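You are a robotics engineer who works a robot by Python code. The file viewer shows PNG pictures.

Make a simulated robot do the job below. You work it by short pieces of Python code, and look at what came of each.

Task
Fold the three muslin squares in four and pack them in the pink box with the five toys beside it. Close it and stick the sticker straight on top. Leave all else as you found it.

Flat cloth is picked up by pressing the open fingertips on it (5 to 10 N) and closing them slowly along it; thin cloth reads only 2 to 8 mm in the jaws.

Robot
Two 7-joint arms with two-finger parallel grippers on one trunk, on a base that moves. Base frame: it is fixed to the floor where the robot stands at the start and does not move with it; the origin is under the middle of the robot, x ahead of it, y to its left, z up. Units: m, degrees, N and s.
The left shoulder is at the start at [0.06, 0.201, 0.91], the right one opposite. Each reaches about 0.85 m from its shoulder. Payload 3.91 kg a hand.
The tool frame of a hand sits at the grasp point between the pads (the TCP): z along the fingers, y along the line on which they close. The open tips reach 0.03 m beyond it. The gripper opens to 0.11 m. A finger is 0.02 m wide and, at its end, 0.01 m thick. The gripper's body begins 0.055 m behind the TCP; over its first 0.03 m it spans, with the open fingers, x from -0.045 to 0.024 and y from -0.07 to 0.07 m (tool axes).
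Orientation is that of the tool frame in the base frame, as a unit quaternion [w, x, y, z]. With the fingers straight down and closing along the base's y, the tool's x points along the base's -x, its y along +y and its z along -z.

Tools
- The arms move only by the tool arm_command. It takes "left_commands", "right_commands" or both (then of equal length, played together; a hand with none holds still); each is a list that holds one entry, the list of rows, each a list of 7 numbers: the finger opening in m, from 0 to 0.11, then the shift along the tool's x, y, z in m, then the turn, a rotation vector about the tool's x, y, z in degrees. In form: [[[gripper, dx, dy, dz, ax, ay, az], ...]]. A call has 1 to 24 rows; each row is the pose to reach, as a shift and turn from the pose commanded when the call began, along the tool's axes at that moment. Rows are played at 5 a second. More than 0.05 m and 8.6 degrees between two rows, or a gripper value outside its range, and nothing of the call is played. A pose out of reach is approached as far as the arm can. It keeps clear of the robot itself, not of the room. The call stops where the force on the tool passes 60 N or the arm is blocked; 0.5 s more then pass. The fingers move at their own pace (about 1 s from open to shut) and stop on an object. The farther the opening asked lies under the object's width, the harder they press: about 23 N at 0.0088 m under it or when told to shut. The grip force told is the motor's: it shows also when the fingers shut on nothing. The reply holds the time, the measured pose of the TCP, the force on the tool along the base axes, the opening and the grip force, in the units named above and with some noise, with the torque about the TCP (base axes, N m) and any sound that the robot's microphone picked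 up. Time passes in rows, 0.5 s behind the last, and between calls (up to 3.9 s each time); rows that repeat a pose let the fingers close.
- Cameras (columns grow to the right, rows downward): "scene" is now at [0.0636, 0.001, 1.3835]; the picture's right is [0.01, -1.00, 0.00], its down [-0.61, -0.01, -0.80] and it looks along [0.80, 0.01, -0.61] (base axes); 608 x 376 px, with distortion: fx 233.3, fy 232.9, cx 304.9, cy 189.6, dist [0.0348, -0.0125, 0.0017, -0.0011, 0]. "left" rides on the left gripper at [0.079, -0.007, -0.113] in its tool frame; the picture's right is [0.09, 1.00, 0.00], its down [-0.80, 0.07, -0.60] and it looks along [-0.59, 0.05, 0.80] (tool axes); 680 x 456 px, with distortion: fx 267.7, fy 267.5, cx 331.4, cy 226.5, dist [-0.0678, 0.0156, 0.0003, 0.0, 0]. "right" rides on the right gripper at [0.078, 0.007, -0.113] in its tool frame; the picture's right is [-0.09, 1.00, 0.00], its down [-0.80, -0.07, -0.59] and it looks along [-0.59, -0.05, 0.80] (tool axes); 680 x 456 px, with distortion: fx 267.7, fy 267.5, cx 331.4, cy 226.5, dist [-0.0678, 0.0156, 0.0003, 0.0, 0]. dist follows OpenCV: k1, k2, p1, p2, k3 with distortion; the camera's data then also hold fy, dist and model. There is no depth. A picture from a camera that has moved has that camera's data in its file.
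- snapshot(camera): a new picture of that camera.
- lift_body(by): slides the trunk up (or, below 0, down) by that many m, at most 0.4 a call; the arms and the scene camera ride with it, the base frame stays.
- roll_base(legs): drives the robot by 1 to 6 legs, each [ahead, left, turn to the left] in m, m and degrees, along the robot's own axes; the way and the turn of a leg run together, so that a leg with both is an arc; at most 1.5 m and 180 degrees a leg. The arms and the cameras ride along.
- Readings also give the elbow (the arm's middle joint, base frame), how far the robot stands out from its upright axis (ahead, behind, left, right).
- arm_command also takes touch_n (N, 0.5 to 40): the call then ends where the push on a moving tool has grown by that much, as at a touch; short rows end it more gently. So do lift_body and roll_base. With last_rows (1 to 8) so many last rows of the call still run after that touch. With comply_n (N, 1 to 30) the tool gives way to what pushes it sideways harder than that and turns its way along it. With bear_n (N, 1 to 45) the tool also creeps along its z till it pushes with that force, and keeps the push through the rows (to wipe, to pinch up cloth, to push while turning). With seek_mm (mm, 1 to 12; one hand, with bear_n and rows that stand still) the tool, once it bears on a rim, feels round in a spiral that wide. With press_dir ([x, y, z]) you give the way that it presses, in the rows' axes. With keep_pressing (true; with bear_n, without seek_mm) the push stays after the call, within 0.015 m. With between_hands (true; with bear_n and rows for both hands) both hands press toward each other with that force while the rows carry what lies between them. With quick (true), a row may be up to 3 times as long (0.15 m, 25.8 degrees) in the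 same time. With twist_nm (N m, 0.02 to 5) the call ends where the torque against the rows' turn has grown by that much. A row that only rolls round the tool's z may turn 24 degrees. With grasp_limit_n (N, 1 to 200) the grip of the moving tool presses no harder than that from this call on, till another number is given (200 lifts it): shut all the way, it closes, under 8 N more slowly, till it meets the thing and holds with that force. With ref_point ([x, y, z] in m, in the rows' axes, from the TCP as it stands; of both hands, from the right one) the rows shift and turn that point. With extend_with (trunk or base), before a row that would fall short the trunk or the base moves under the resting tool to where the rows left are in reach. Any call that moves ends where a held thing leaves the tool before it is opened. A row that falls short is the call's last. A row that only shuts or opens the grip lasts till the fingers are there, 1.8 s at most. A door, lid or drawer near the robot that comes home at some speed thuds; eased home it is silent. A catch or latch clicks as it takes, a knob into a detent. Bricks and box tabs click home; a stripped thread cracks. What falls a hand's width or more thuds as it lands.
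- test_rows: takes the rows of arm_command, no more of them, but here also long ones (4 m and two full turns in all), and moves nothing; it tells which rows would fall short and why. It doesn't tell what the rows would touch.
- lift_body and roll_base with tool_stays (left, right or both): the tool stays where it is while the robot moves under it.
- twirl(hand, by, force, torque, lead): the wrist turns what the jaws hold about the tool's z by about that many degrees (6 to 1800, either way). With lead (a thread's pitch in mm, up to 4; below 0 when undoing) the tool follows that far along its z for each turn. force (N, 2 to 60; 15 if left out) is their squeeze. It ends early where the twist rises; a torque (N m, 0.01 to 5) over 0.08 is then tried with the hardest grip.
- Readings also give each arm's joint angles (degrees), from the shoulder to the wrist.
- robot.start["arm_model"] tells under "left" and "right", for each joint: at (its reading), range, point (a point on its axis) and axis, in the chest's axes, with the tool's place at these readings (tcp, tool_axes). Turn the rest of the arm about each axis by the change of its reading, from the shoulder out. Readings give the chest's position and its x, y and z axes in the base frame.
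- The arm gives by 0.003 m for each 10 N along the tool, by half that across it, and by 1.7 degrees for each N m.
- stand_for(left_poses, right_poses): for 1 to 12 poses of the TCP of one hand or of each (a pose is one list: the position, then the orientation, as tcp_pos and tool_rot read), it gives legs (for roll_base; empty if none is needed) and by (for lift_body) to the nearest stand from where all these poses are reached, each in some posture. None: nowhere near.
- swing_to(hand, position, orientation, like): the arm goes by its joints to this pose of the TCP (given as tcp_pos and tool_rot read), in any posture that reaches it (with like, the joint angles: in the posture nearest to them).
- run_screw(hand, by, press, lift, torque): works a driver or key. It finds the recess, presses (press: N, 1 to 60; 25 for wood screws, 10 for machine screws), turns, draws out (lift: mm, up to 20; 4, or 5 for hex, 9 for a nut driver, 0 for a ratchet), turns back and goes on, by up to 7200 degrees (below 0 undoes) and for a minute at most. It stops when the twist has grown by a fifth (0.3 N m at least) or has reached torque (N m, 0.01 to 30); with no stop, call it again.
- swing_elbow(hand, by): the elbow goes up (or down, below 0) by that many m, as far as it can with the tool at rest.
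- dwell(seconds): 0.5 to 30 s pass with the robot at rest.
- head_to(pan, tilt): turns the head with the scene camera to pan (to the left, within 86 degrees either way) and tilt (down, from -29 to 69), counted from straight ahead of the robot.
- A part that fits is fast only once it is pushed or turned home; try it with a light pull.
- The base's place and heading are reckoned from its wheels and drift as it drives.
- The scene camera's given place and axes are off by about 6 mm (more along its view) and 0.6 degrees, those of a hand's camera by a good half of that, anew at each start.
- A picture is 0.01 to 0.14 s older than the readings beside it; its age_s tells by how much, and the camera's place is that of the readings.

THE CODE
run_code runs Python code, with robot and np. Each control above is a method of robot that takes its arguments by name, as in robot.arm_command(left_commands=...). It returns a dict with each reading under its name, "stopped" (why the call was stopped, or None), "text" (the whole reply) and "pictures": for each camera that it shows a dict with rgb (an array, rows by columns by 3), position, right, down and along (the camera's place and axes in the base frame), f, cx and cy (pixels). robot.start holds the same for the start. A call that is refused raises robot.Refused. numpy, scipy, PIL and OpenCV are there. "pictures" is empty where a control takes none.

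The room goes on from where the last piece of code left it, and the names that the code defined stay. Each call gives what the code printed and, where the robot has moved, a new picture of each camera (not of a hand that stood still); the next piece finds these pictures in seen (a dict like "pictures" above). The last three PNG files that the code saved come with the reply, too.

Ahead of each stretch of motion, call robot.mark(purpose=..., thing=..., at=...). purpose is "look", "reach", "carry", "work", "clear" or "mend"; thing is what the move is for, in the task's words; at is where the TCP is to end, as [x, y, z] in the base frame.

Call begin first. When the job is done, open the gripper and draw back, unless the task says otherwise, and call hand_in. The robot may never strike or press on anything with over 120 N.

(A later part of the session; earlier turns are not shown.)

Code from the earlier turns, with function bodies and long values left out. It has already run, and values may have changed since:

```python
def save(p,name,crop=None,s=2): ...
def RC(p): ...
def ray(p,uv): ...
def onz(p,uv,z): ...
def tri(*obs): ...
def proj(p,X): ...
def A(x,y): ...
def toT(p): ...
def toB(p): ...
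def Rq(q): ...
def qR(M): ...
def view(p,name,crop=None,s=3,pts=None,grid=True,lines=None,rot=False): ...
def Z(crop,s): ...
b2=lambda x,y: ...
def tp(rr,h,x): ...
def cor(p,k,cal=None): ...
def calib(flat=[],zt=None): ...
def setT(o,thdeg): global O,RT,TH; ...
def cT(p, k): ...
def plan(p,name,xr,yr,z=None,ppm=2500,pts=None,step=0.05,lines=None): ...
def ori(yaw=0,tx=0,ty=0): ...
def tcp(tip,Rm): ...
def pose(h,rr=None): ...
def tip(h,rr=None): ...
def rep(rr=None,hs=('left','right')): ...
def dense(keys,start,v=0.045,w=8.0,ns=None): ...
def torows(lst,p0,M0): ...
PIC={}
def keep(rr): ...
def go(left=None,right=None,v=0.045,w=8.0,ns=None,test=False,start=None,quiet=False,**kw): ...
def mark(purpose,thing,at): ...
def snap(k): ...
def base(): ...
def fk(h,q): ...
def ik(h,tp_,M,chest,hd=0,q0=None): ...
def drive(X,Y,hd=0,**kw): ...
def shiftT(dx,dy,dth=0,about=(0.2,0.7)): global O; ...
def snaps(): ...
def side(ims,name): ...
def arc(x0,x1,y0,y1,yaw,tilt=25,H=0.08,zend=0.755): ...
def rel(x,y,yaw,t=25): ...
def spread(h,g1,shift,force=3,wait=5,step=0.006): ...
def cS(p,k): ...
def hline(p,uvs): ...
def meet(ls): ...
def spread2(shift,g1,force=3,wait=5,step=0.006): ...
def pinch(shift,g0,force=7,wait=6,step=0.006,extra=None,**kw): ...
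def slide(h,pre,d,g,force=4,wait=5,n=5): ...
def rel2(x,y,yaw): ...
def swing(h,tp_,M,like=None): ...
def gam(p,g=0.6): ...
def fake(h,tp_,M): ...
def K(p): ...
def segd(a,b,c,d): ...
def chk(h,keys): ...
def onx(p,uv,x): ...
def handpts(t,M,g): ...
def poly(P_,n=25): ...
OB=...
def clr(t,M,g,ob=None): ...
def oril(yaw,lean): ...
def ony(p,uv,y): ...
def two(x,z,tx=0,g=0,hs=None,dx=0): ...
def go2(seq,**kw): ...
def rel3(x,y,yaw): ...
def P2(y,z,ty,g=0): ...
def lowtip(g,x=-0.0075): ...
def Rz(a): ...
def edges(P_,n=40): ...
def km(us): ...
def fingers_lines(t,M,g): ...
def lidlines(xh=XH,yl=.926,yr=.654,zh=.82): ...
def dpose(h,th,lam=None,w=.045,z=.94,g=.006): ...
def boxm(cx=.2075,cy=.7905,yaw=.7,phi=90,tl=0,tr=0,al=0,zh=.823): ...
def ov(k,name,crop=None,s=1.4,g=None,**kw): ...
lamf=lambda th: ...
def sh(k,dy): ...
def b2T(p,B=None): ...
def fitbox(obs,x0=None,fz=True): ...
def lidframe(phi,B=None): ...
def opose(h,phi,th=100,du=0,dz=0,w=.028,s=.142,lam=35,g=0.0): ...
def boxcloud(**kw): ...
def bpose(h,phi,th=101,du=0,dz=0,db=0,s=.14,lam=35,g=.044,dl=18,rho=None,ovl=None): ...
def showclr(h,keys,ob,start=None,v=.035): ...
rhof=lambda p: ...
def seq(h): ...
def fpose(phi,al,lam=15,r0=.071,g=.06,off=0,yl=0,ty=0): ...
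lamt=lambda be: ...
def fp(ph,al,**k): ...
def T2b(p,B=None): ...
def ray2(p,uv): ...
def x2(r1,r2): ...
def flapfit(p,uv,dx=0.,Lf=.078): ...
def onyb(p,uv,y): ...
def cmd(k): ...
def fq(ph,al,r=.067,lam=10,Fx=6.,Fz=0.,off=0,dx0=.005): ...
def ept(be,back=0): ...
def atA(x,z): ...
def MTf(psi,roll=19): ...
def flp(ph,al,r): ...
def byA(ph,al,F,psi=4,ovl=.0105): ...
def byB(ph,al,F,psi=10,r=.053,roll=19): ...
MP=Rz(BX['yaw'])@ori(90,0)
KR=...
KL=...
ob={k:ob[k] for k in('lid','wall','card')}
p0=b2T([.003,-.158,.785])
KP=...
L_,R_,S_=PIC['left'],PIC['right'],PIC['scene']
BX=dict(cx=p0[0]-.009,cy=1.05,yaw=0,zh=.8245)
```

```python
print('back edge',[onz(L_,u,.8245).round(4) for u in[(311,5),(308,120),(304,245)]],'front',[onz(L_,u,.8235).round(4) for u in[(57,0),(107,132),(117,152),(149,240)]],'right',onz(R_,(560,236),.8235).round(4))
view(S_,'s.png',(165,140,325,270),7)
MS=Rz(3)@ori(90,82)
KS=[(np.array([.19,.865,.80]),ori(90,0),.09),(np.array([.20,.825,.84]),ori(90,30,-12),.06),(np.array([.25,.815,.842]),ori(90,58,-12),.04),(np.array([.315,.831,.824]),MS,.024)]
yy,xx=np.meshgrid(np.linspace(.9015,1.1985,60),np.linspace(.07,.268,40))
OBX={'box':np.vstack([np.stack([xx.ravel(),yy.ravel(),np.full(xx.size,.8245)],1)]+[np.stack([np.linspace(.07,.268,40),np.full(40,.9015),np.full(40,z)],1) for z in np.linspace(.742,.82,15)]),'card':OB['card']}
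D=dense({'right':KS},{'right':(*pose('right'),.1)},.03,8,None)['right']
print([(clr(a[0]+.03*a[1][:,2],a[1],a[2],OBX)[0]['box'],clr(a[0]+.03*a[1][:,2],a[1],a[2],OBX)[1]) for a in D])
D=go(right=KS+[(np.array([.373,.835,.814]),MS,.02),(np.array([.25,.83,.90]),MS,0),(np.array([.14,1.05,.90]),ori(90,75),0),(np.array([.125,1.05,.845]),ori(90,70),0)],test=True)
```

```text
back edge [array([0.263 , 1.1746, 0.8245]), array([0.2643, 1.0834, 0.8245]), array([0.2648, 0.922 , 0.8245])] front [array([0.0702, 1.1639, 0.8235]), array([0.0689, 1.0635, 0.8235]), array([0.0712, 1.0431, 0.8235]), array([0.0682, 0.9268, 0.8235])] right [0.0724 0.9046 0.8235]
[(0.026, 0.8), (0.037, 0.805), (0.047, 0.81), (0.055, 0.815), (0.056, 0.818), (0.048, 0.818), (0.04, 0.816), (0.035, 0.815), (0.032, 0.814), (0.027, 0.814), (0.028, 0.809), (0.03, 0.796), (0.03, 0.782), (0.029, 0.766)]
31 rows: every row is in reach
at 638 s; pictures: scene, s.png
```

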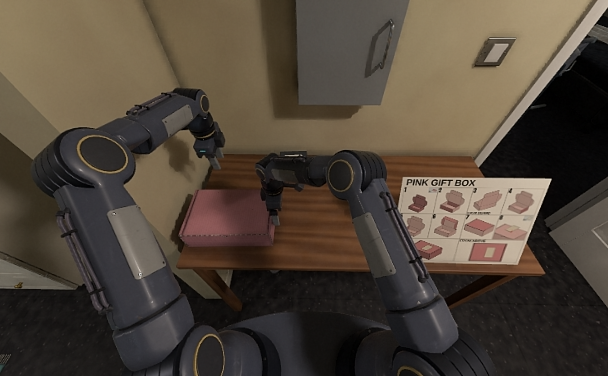

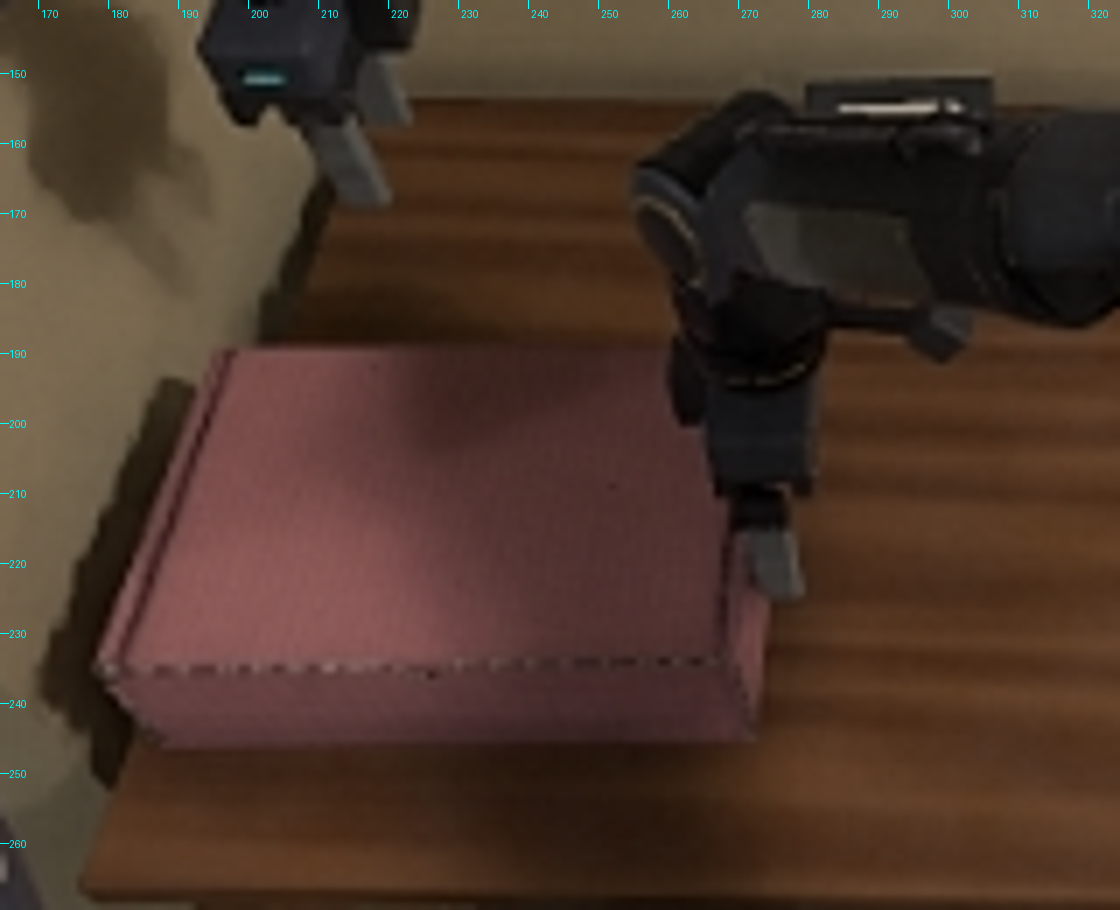

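```python
BX=dict(cx=.1675,cy=1.053,yaw=.1,zh=.8245)
mark('reach','sticker',tcp(np.array([.373,.835,.814]),MS))
rr=go(right=KS,v=.03)
snaps(); L_,R_,S_=PIC['left'],PIC['right'],PIC['scene']
view(R_,'r.png',(200,40,470,280),4); view(S_,'s.png',(250,135,350,255),8)
```

```text
right tip [0.3148 0.83   0.8245] z [ 0.99  0.05 -0.14] y [-0.14 -0.01 -0.99] F [-1.4  0.3 -0.1] w 0.024 gf 0.0 elb [-0.1   0.85  1.11] q [ -56   98  -44   84 -134   48  102]
t 641.5 stopped None ["right joints allow a turn about the tool's z of: [110.0, -70.0]"]
at 642 s; pictures: scene, right, r.png, s.png
```

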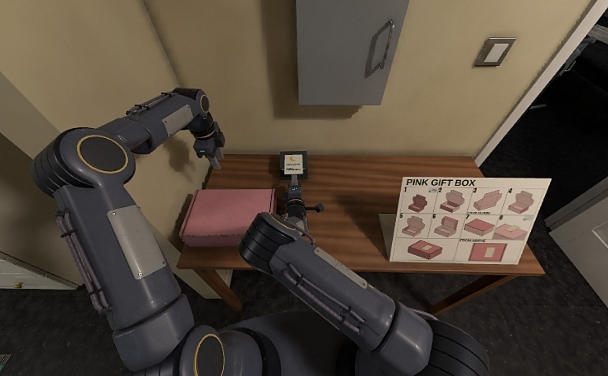

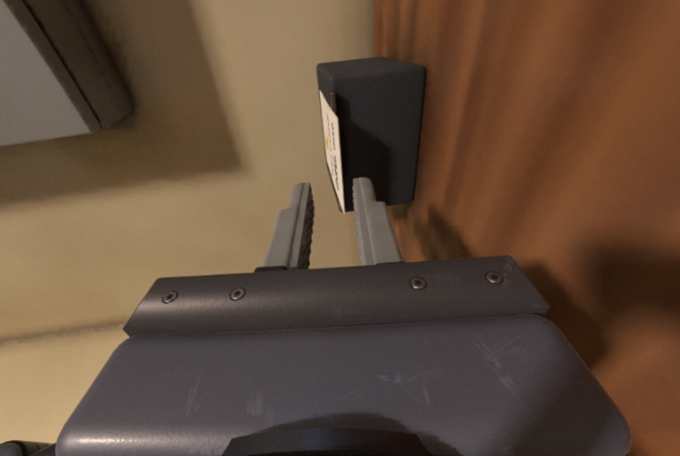

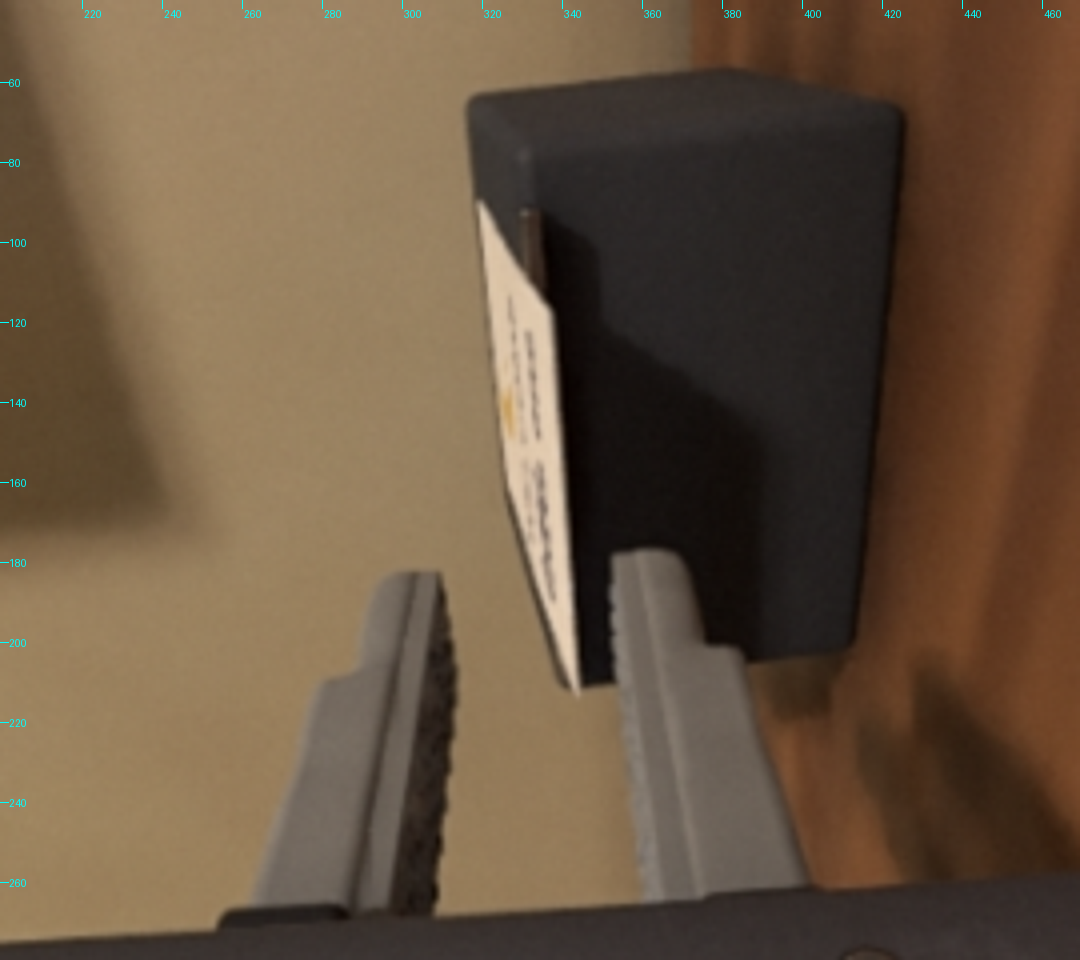

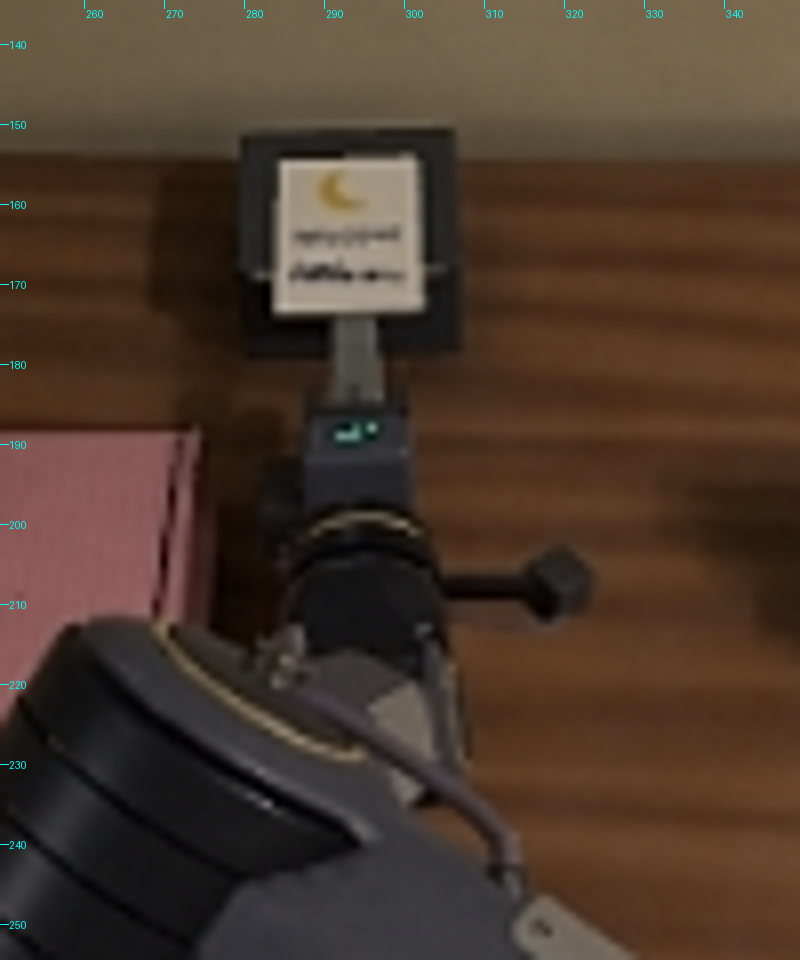

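```python
cs=[tri((R_,a),(S_,b)) for a,b in[((337.7,117),(302.7,173.4)),((344.2,213),(283.4,173.7)),((319.5,90),(301.9,153.8)),((326.3,162),(284,154.2))]]
for c in cs: print(c)
print([onz(R_,u,z).round(4) for u in[(337.7,117),(344.2,213)] for z in(.813,.815)])
print('plate',ony(R_,(335,92),.786),ony(R_,(331,92),.786))
print('fingers in scene',proj(S_,np.array([tip('right')+pose('right')[1]@[x,-.023,0] for x in(-.01,.01)])))
M=pose('right')[1]; t=tip('right')
Ls=[proj(R_,np.array([t+M@[x,y,z] for x,y,z in[(.01,s*.012,-.03),(.01,s*.012,0),(-.01,s*.012,0),(-.01,s*.012,-.03)]])) for s in(-1,1)]
view(R_,'r.png',(270,80,410,270),6,lines=Ls)
```

```text
(array([0.3548, 0.7979, 0.8125]), [0.0002, 0.0002])
(array([0.3545, 0.8762, 0.8121]), [0.0007, 0.0007])
(array([0.4718, 0.8028, 0.8134]), [0.001, 0.001])
(array([0.4682, 0.8811, 0.8144]), [0.0007, 0.0007])
[array([0.351 , 0.7969, 0.813 ]), array([0.3363, 0.7925, 0.815 ]), array([0.3508, 0.8727, 0.813 ]), array([0.3361, 0.8618, 0.815 ])]
plate [0.3707 0.786  0.811 ] [0.3721 0.786  0.8135]
fingers in scene [[291.6187 174.3562]
 [296.7739 174.1525]]
at 642 s; pictures: r.png
```

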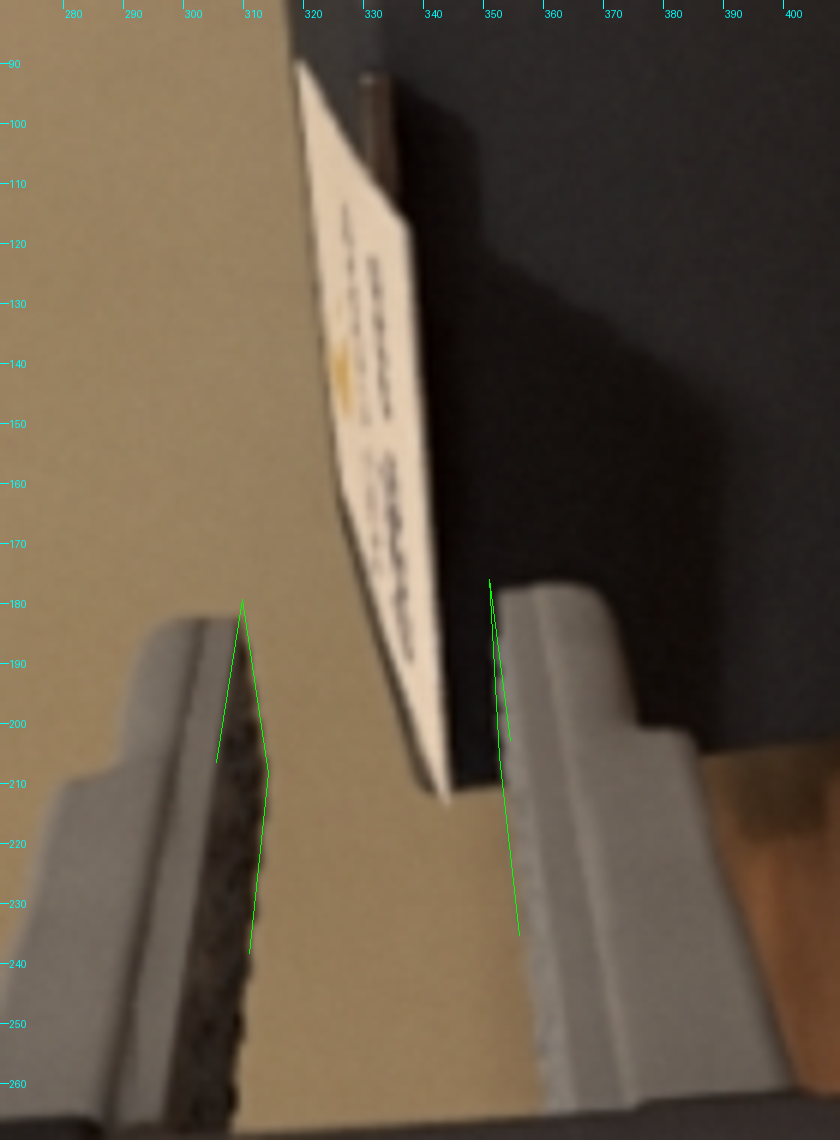

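```python
MS=Rz(2.5)@ori(90,84); tS=np.array([.3735,.8362,.8122])
mark('reach','sticker',tcp(tS,MS))
rr=go(right=[(tS-MS[:,2]*.025,MS,.018),(tS,MS,.014)],v=[.018,.012])
snap('right'); R0_=PIC['right']
rr=go(right=[(tS,MS,0)],ns=[2],grasp_limit_n=15)
snaps(); L_,R_,S_=PIC['left'],PIC['right'],PIC['scene']
side([view(R0_,'r.png',(270,60,410,280),4.5),view(R_,'r.png',(270,60,410,280),4.5)],'lr.png'); view(S_,'s.png',(260,135,330,205),10)
```

```text
right tip [0.3732 0.8365 0.8121] z [ 0.99  0.04 -0.1 ] y [-0.1  -0.   -0.99] F [-1.4  0.  -0.1] w 0.0139 gf 0.1 elb [-0.06  0.83  1.08] q [ -47  102  -46   68 -130   44   94]
t 643.0 stopped None ["right joints allow a turn about the tool's z of: [110.0, -280.0]"]
right tip [0.3742 0.8365 0.8159] z [ 0.99  0.04 -0.1 ] y [-0.1 -0.  -1. ] F [-3.8 -1.8  6.1] w 0.0002 gf 23.7 elb [-0.06  0.83  1.08] q [ -47  102  -46   67 -130   44   94]
t 644.4 stopped None ["right joints allow a turn about the tool's z of: [110.0, -280.0]"]
at 644 s; pictures: scene, right, r.png, lr.png, s.png
```

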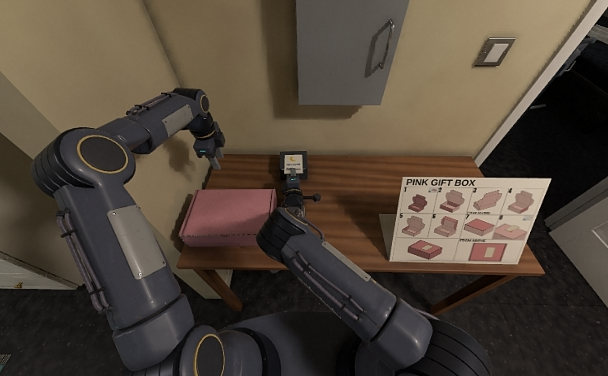

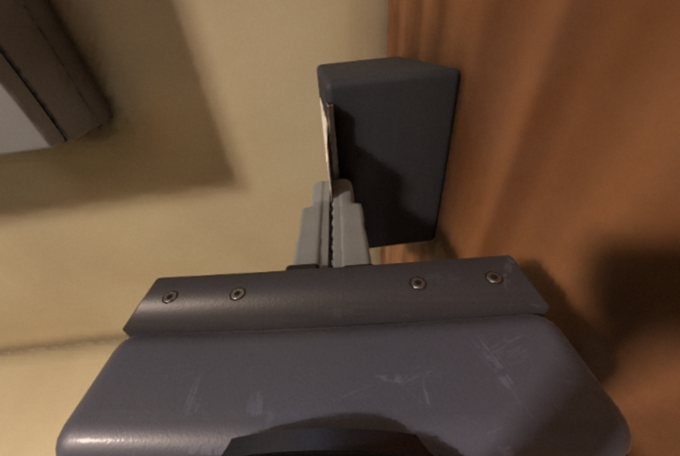

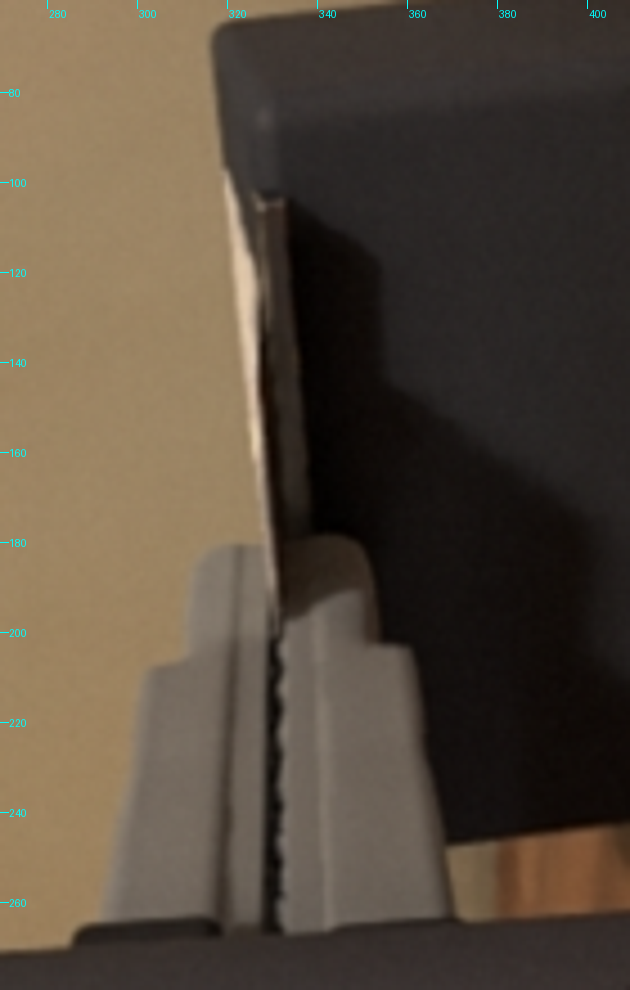

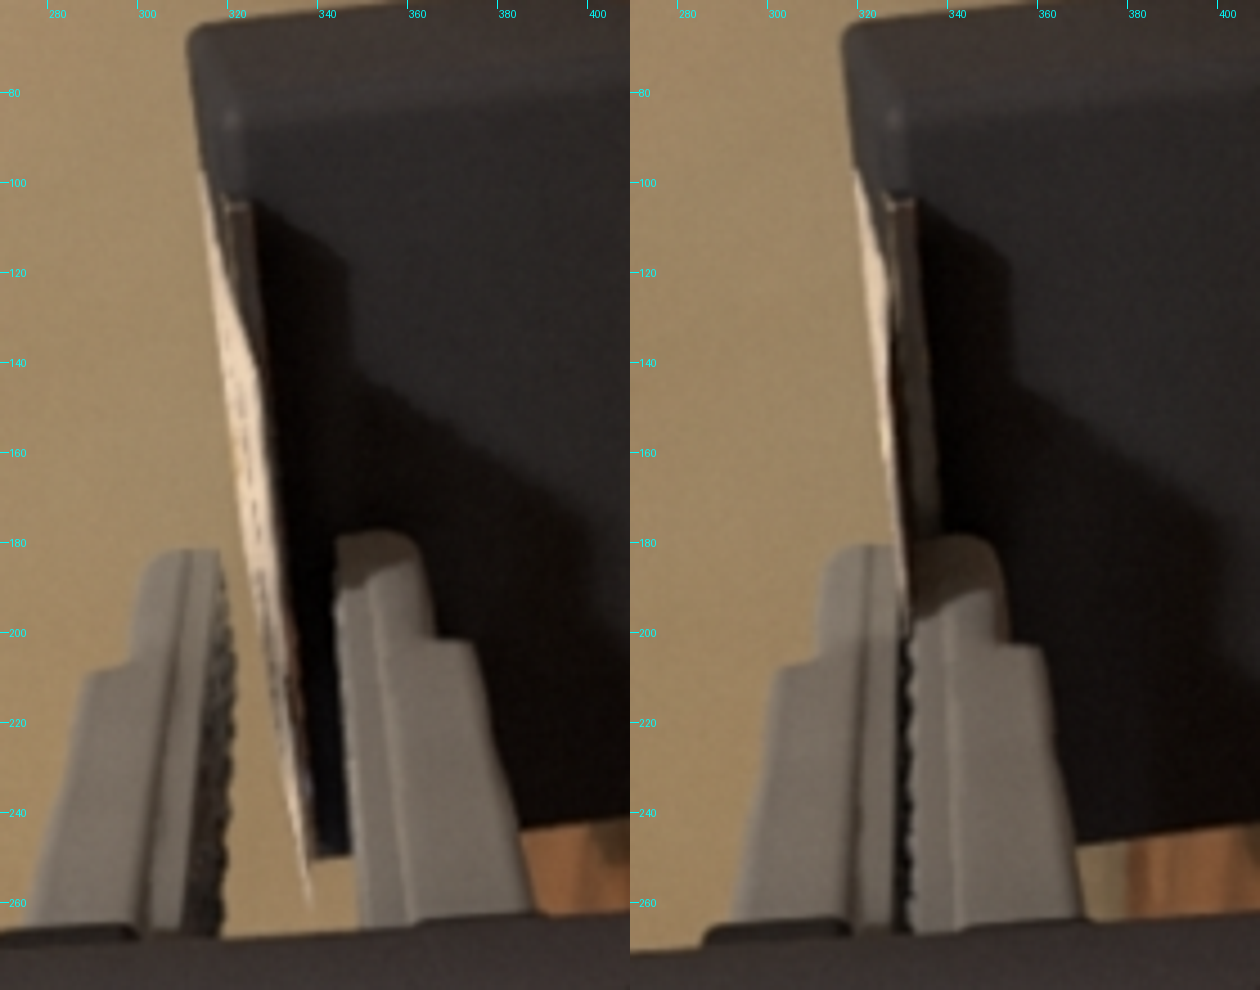

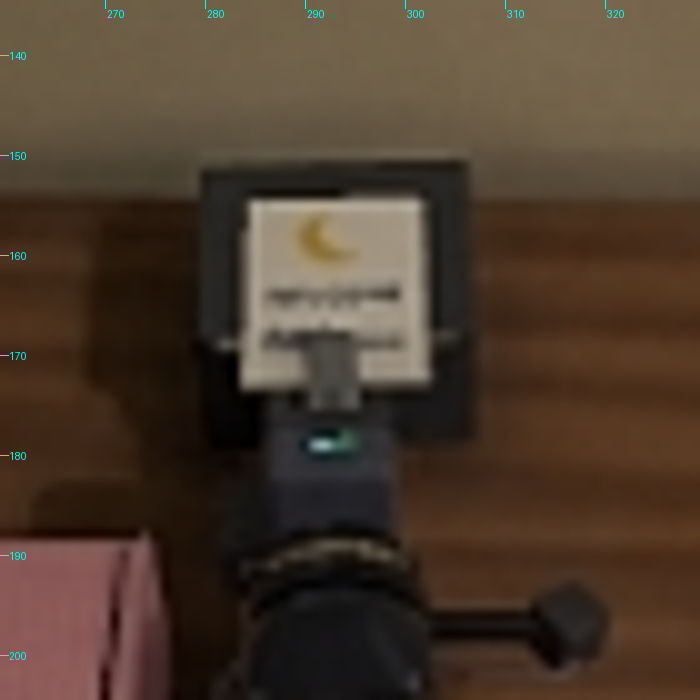

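```python
MS2=Rz(2.5)@ori(90,79)
KPe=[(np.array([.3741,.8362,.824]),MS,0),(np.array([.3755,.8363,.8325]),MS2,0),(np.array([.376,.8363,.843]),MS2,0),(np.array([.372,.8362,.862]),MS2,0)]
mark('work','sticker',tcp(*KPe[-1][:2]))
rr=go(right=KPe,start={'right':cmd((tS,MS,0))},v=.006,touch_n=16)
snaps(); L_,R_,S_=PIC['left'],PIC['right'],PIC['scene']
view(R_,'r.png',(250,40,480,280),4); view(S_,'s.png',(260,135,330,205),10)
```

```text
right tip [0.3725 0.8364 0.862 ] z [ 0.98  0.04 -0.19] y [-0.19 -0.01 -0.98] F [-1.7 -0.3 -0.4] w 0.0002 gf 22.8 elb [-0.08  0.83  1.14] q [ -51   93  -47   74 -135   36   95]
t 647.0 stopped None ["right joints allow a turn about the tool's z of: [130.0, -320.0]"]
at 647 s; pictures: scene, right, r.png, s.png
```

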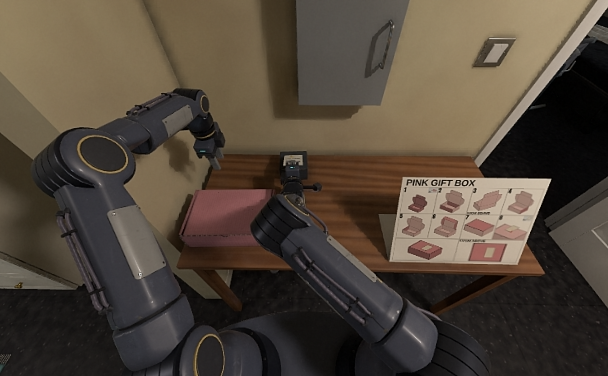

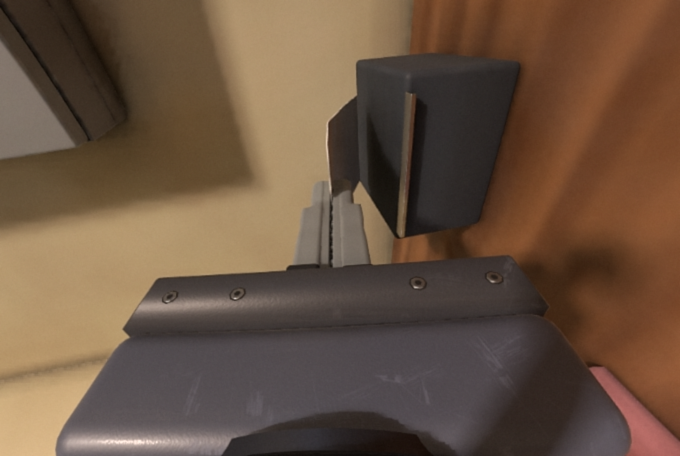

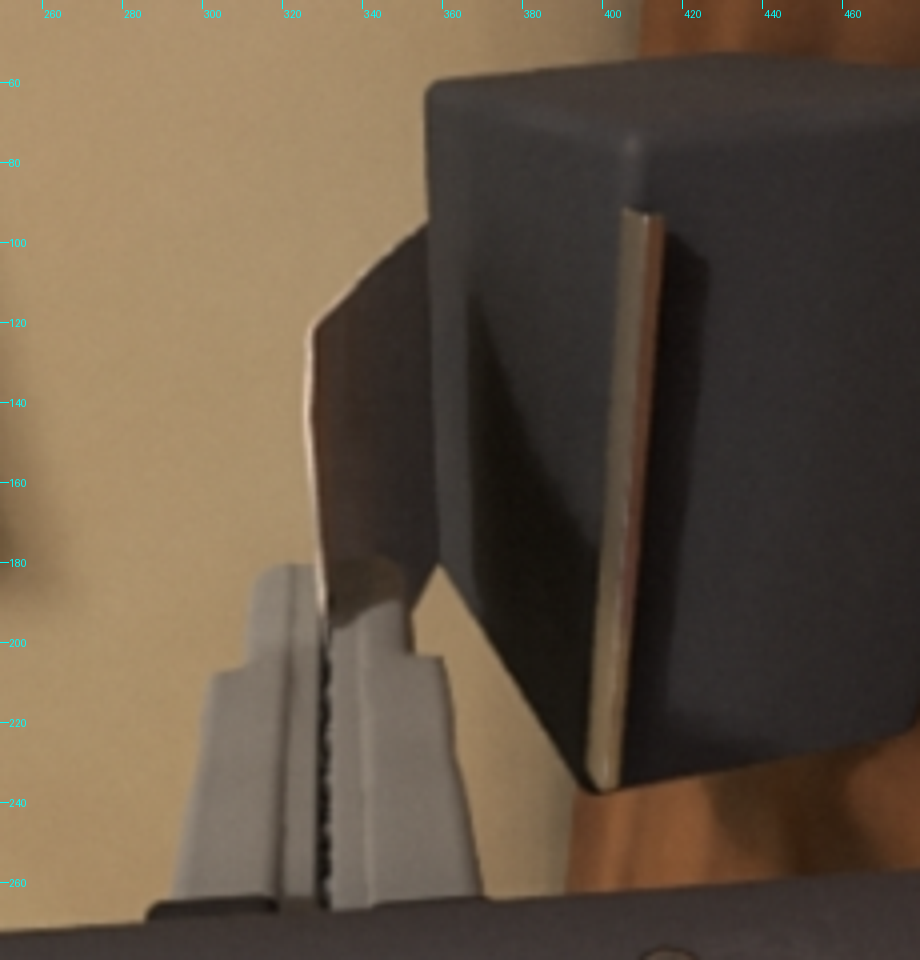

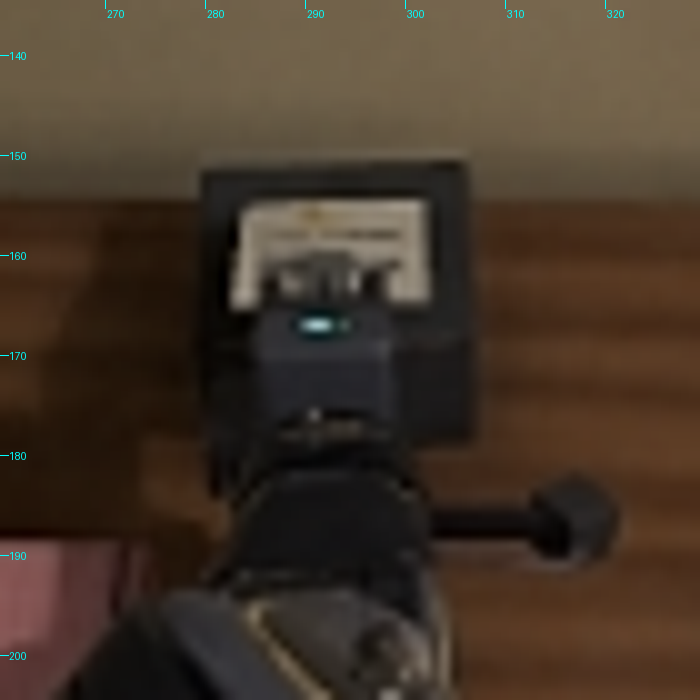

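```python
def ontool(p,uv,h,x):
    M=pose(h)[1]; t=tip(h); a=(p['position']-t)@M; b=(onx(p,uv,p['position'][0]+.2)-t)@M; q=a+(b-a)*(x-a[0])/(b[0]-a[0]); return q.round(4),(t+M@q).round(4)
for u in[(326,140),(327,122),(340,109),(348,101),(356,95)]: print(u,ontool(R_,u,'right',.039))
for u in[(359,180),(352,192)]: print(u,ontool(R_,u,'right',-.039))
print([onx(S_,u,.455).round(4) for u in[(284,154.6),(302,154.4)]])
view(gam(R_,.55),'r.png',(300,70,400,220),7)
```

```text
(326, 140) (array([ 0.039 ,  0.0008, -0.0211]), array([0.3534, 0.7966, 0.8653]))
(327, 122) (array([0.039 , 0.0007, 0.0095]), array([0.3834, 0.7979, 0.8595]))
(340, 109) (array([0.039 , 0.0085, 0.0379]), array([0.4098, 0.799 , 0.8464]))
(348, 101) (array([0.039 , 0.0146, 0.0605]), array([0.4307, 0.7999, 0.836 ]))
(356, 95) (array([0.039 , 0.0216, 0.0802]), array([0.4487, 0.8006, 0.8253]))
(359, 180) (array([-0.039 ,  0.0222,  0.0918]), array([0.4566, 0.879 , 0.8224]))
(352, 192) (array([-0.039 ,  0.0142,  0.0693]), array([0.4361, 0.8782, 0.8346]))
[array([0.455 , 0.8789, 0.8258]), array([0.455 , 0.8011, 0.8268])]
at 647 s; pictures: r.png
```

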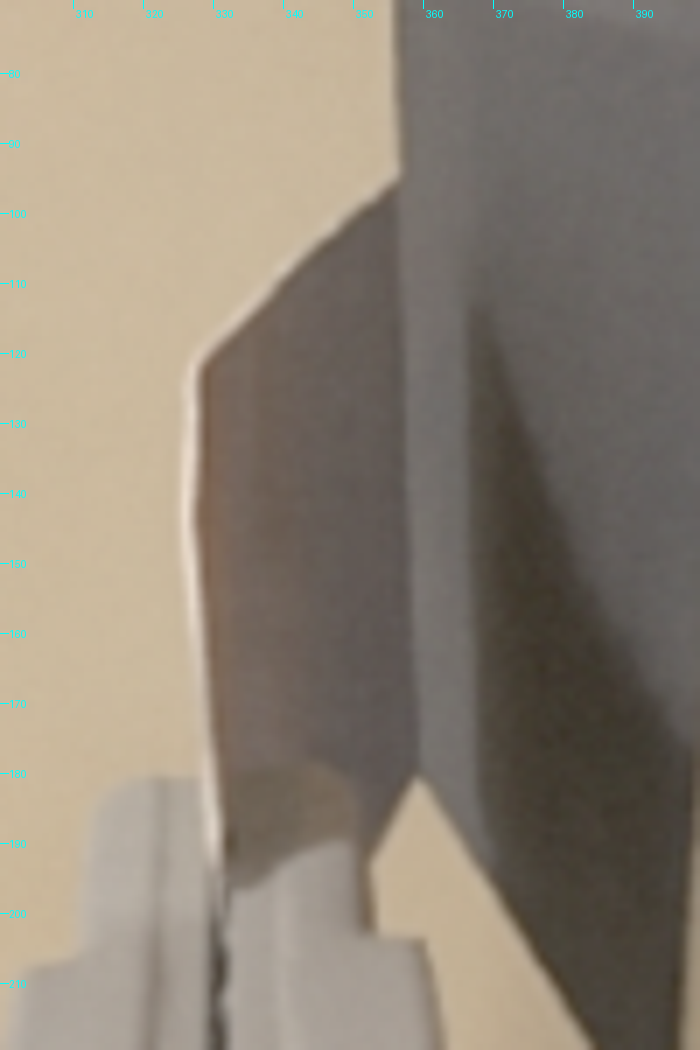

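```python
snaps()
for h in ('left','right'):
    print(h, tip(h), pose(h))
print(base())
view('scene','s.png') if False else None
from PIL import Image
for k in ('scene','left','right'):
    Image.fromarray(PIC[k]['rgb']).resize((PIC[k]['rgb'].shape[1]*2,PIC[k]['rgb'].shape[0]*2),Image.LANCZOS).save(k+'_now.png')
```

```text
left [0.275  1.0803 0.9546] (array([0.2724, 1.0803, 0.9845]), array([[ 0.0004,  0.9963,  0.0862],
       [ 1.    , -0.0005,  0.0006],
       [ 0.0007,  0.0862, -0.9963]]))
right [0.3725 0.8364 0.862 ] (array([0.3431, 0.8352, 0.8678]), array([[ 0.0428, -0.1933,  0.9802],
       [-0.9991, -0.0101,  0.0416],
       [ 0.0019, -0.9811, -0.1935]]))
(array([-0.3463,  0.7839,  1.0615]), np.float64(-0.42778451596333866))
at 647 s; pictures: scene_now.png, left_now.png, right_now.png
```

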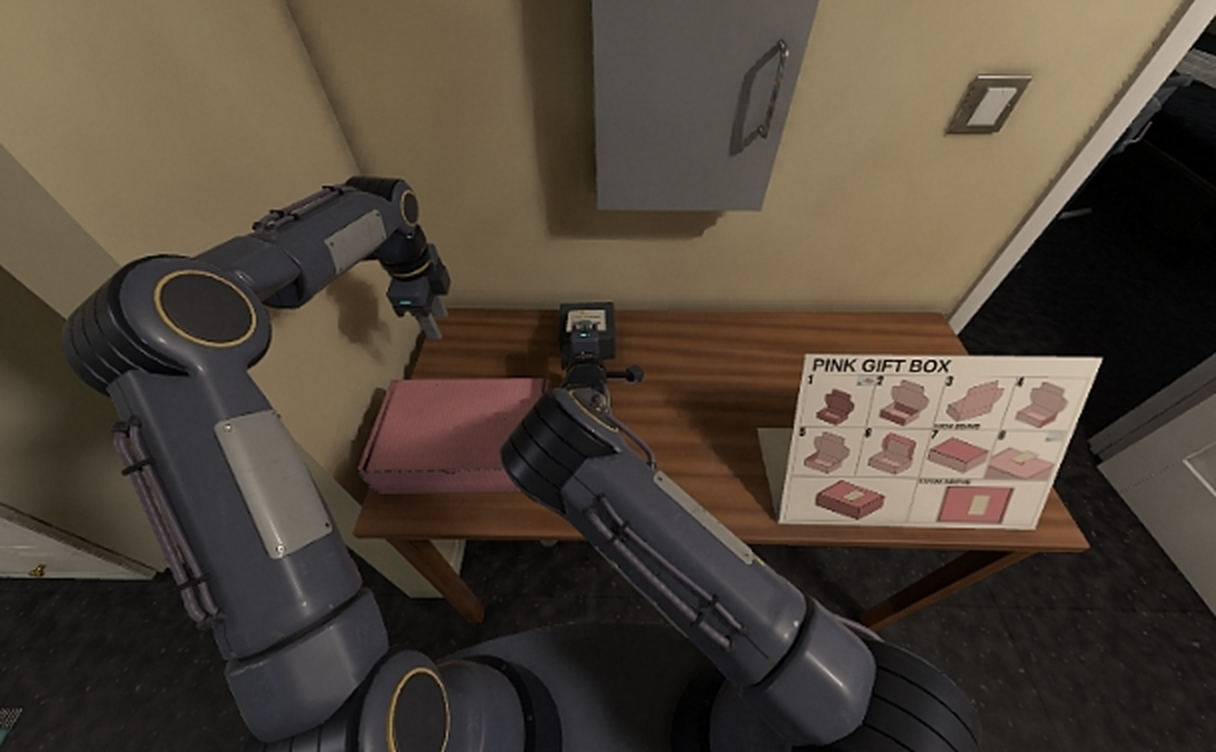

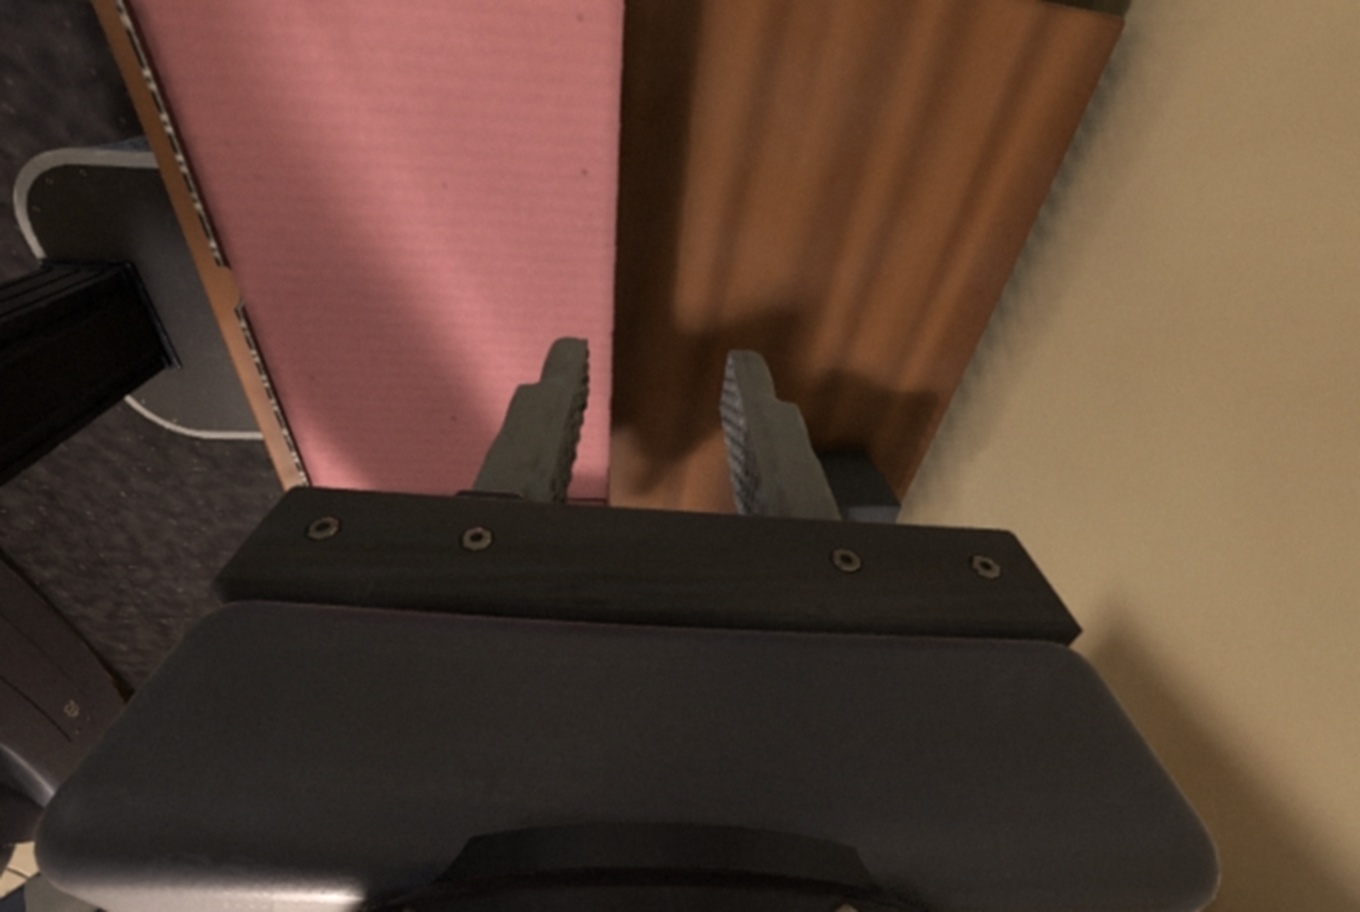

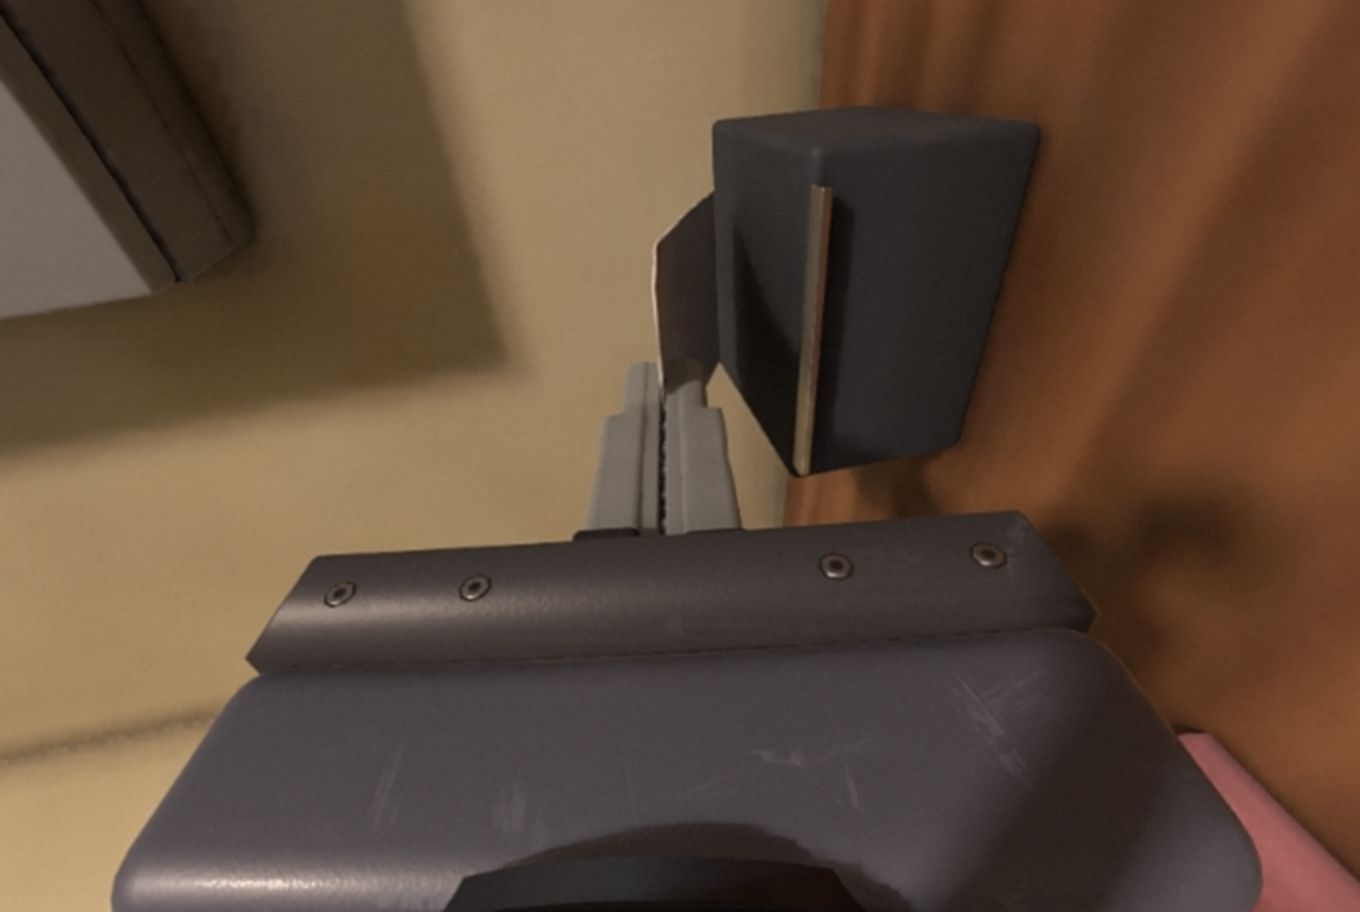

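```python
MS3=Rz(0.1)@ori(90,79)
print(MS3, BX)
keysR=[(np.array([0.355,0.836,0.905]),MS2,0.0),(np.array([0.25,0.88,0.915]),MS2,0.0),(np.array([0.16,0.99,0.905]),MS3,0.0),(np.array([0.1415,1.053,0.875]),MS3,0.0)]
try: showclr('right',keysR,OBX)
except Exception as e: print('showclr',e)
print(go(right=keysR,test=True))
try: chk('right',keysR)
except Exception as e: print('chk',e)
```

```text
[[ 0.0017 -0.1908  0.9816]
 [-1.     -0.0003  0.0017]
 [-0.     -0.9816 -0.1908]] {'cx': 0.1675, 'cy': 1.053, 'yaw': 0.1, 'zh': 0.8245}
right 14 rows
   box [27, 37, 38, 37, 37, 38, 38, 36, 34, 31, 29, 26, 24, 25]
   card [237, 232, 233, 241, 255, 271, 290, 314, 340, 368, 393, 414, 435, 455]
   Ymax [880, 880, 884, 894, 909, 924, 942, 964, 989, 1014, 1038, 1059, 1080, 1101]
11 rows: every row is in reach
{'right': [(array([0.3377, 0.8348, 0.8949]), array([[ 0.0432, -0.1919,  0.9805],
       [-0.9991, -0.0092,  0.0422],
       [ 0.0009, -0.9814, -0.1922]]), np.float64(0.0)), (array([0.3256, 0.8347, 0.9107]), array([[ 0.0436, -0.1906,  0.9807],
       [-0.999 , -0.0083,  0.0428],
       [-0.    , -0.9816, -0.1908]]), np.float64(0.0)), (array([0.2985, 0.8419, 0.916 ]), array([[ 0.0436, -0.1906,  0.9807],
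       [-0.999 , -0.0083,  0.0428],
       [-0.    , -0.9816, -0.1908]]), np.float64(0.0)), (array([0.2571, 0.8589, 0.9195]), array([[ 0.0436, -0.1906,  0.9807],
       [-0.999 , -0.0083,  0.0428],
       [-0.    , -0.9816, -0.1908]]), np.float64(0.0)), (array([0.2206, 0.8787, 0.9207]), array([[ 0.0436, -0.1906,  0.9807],
       [-0.999 , -0.0083,  0.0428],
       [-0.    , -0.9816, -0.1908]]), np.float64(0.0)), (array([0.1933, 0.9013, 0.92  ]), array([[ 0.0332, -0.1907,  0.9811],
       [-0.9995, -0.0063,  0.0325],
       [-0.    , -0.9816, -0.1908]]), np.float64(0.0)), (array([0.168 , 0.929 , 0.9181]), array([[ 0.0227, -0.1908,  0.9814],
       [-0.9997, -0.0043,  0.0223],
       [-0.    , -0.9816, -0.1908]]), np.float64(0.0)), (array([0.1465, 0.9593, 0.9149]), array([[ 0.0122, -0.1908,  0.9816],
       [-0.9999, -0.0023,  0.012 ],
       [-0.    , -0.9816, -0.1908]]), np.float64(0.0)), (array([0.1306, 0.9899, 0.9107]), array([[ 0.0017, -0.1908,  0.9816],
       [-1.    , -0.0003,  0.0017],
       [-0.    , -0.9816, -0.1908]]), np.float64(0.0)), (array([0.1194, 1.0206, 0.8994]), array([[ 0.0017, -0.1908,  0.9816],
       [-1.    , -0.0003,  0.0017],
       [-0.    , -0.9816, -0.1908]]), np.float64(0.0)), (array([0.1121, 1.0529, 0.8807]), array([[ 0.0017, -0.1908,  0.9816],
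       [-1.    , -0.0003,  0.0017],
       [-0.    , -0.9816, -0.1908]]), np.float64(0.0))]}
[0.355 0.836 0.905] [ -26.   74.   -1.   81. -148.   57.   58.] err 0.0 elb [0.   0.68 1.2 ] card-forearm 0.278
[0.25  0.88  0.915] [ -37.   71.    0.   96. -139.   69.   61.] err 0.0 elb [-0.03  0.73  1.23] card-forearm 0.352
[0.16  0.99  0.905] [ -57.   80.    1.   86. -116.   74.   57.] err 0.0 elb [-0.11  0.82  1.21] card-forearm 0.467
[0.142 1.053 0.875] [ -63.   90.    0.   71. -109.   73.   51.] err 0.0 elb [-0.14  0.86  1.16] card-forearm 0.497
at 647 s; pictures: scene
```

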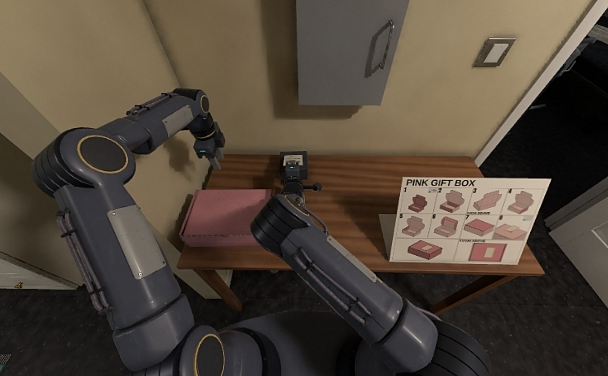

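```python
keysR=[(np.array([0.355,0.836,0.905]),MS2,0.0),(np.array([0.25,0.885,0.915]),MS2,0.0),(np.array([0.165,0.99,0.905]),MS3,0.0),(np.array([0.1415,1.053,0.88]),MS3,0.0)]
mark('carry','sticker',tcp(keysR[-1][0],MS3))
rr=go(right=keysR,v=0.03)
snaps()
for k in ('scene','left','right'):
    Image.fromarray(PIC[k]['rgb']).resize((PIC[k]['rgb'].shape[1]*2,PIC[k]['rgb'].shape[0]*2),Image.LANCZOS).save(k+'_now.png')
```

```text
right tip [0.1404 1.0525 0.8805] z [ 0.98  0.   -0.19] y [-0.19  0.   -0.98] F [-1.1 -0.2 -0.2] w 0.0 gf 22.9 elb [-0.21  0.89  1.17] q [-76  91 -19  72 -92  59  54]
t 650.7 stopped None ["right joints allow a turn about the tool's z of: [120.0, -160.0]"]
at 651 s; pictures: scene, right, scene_now.png, left_now.png, right_now.png
```

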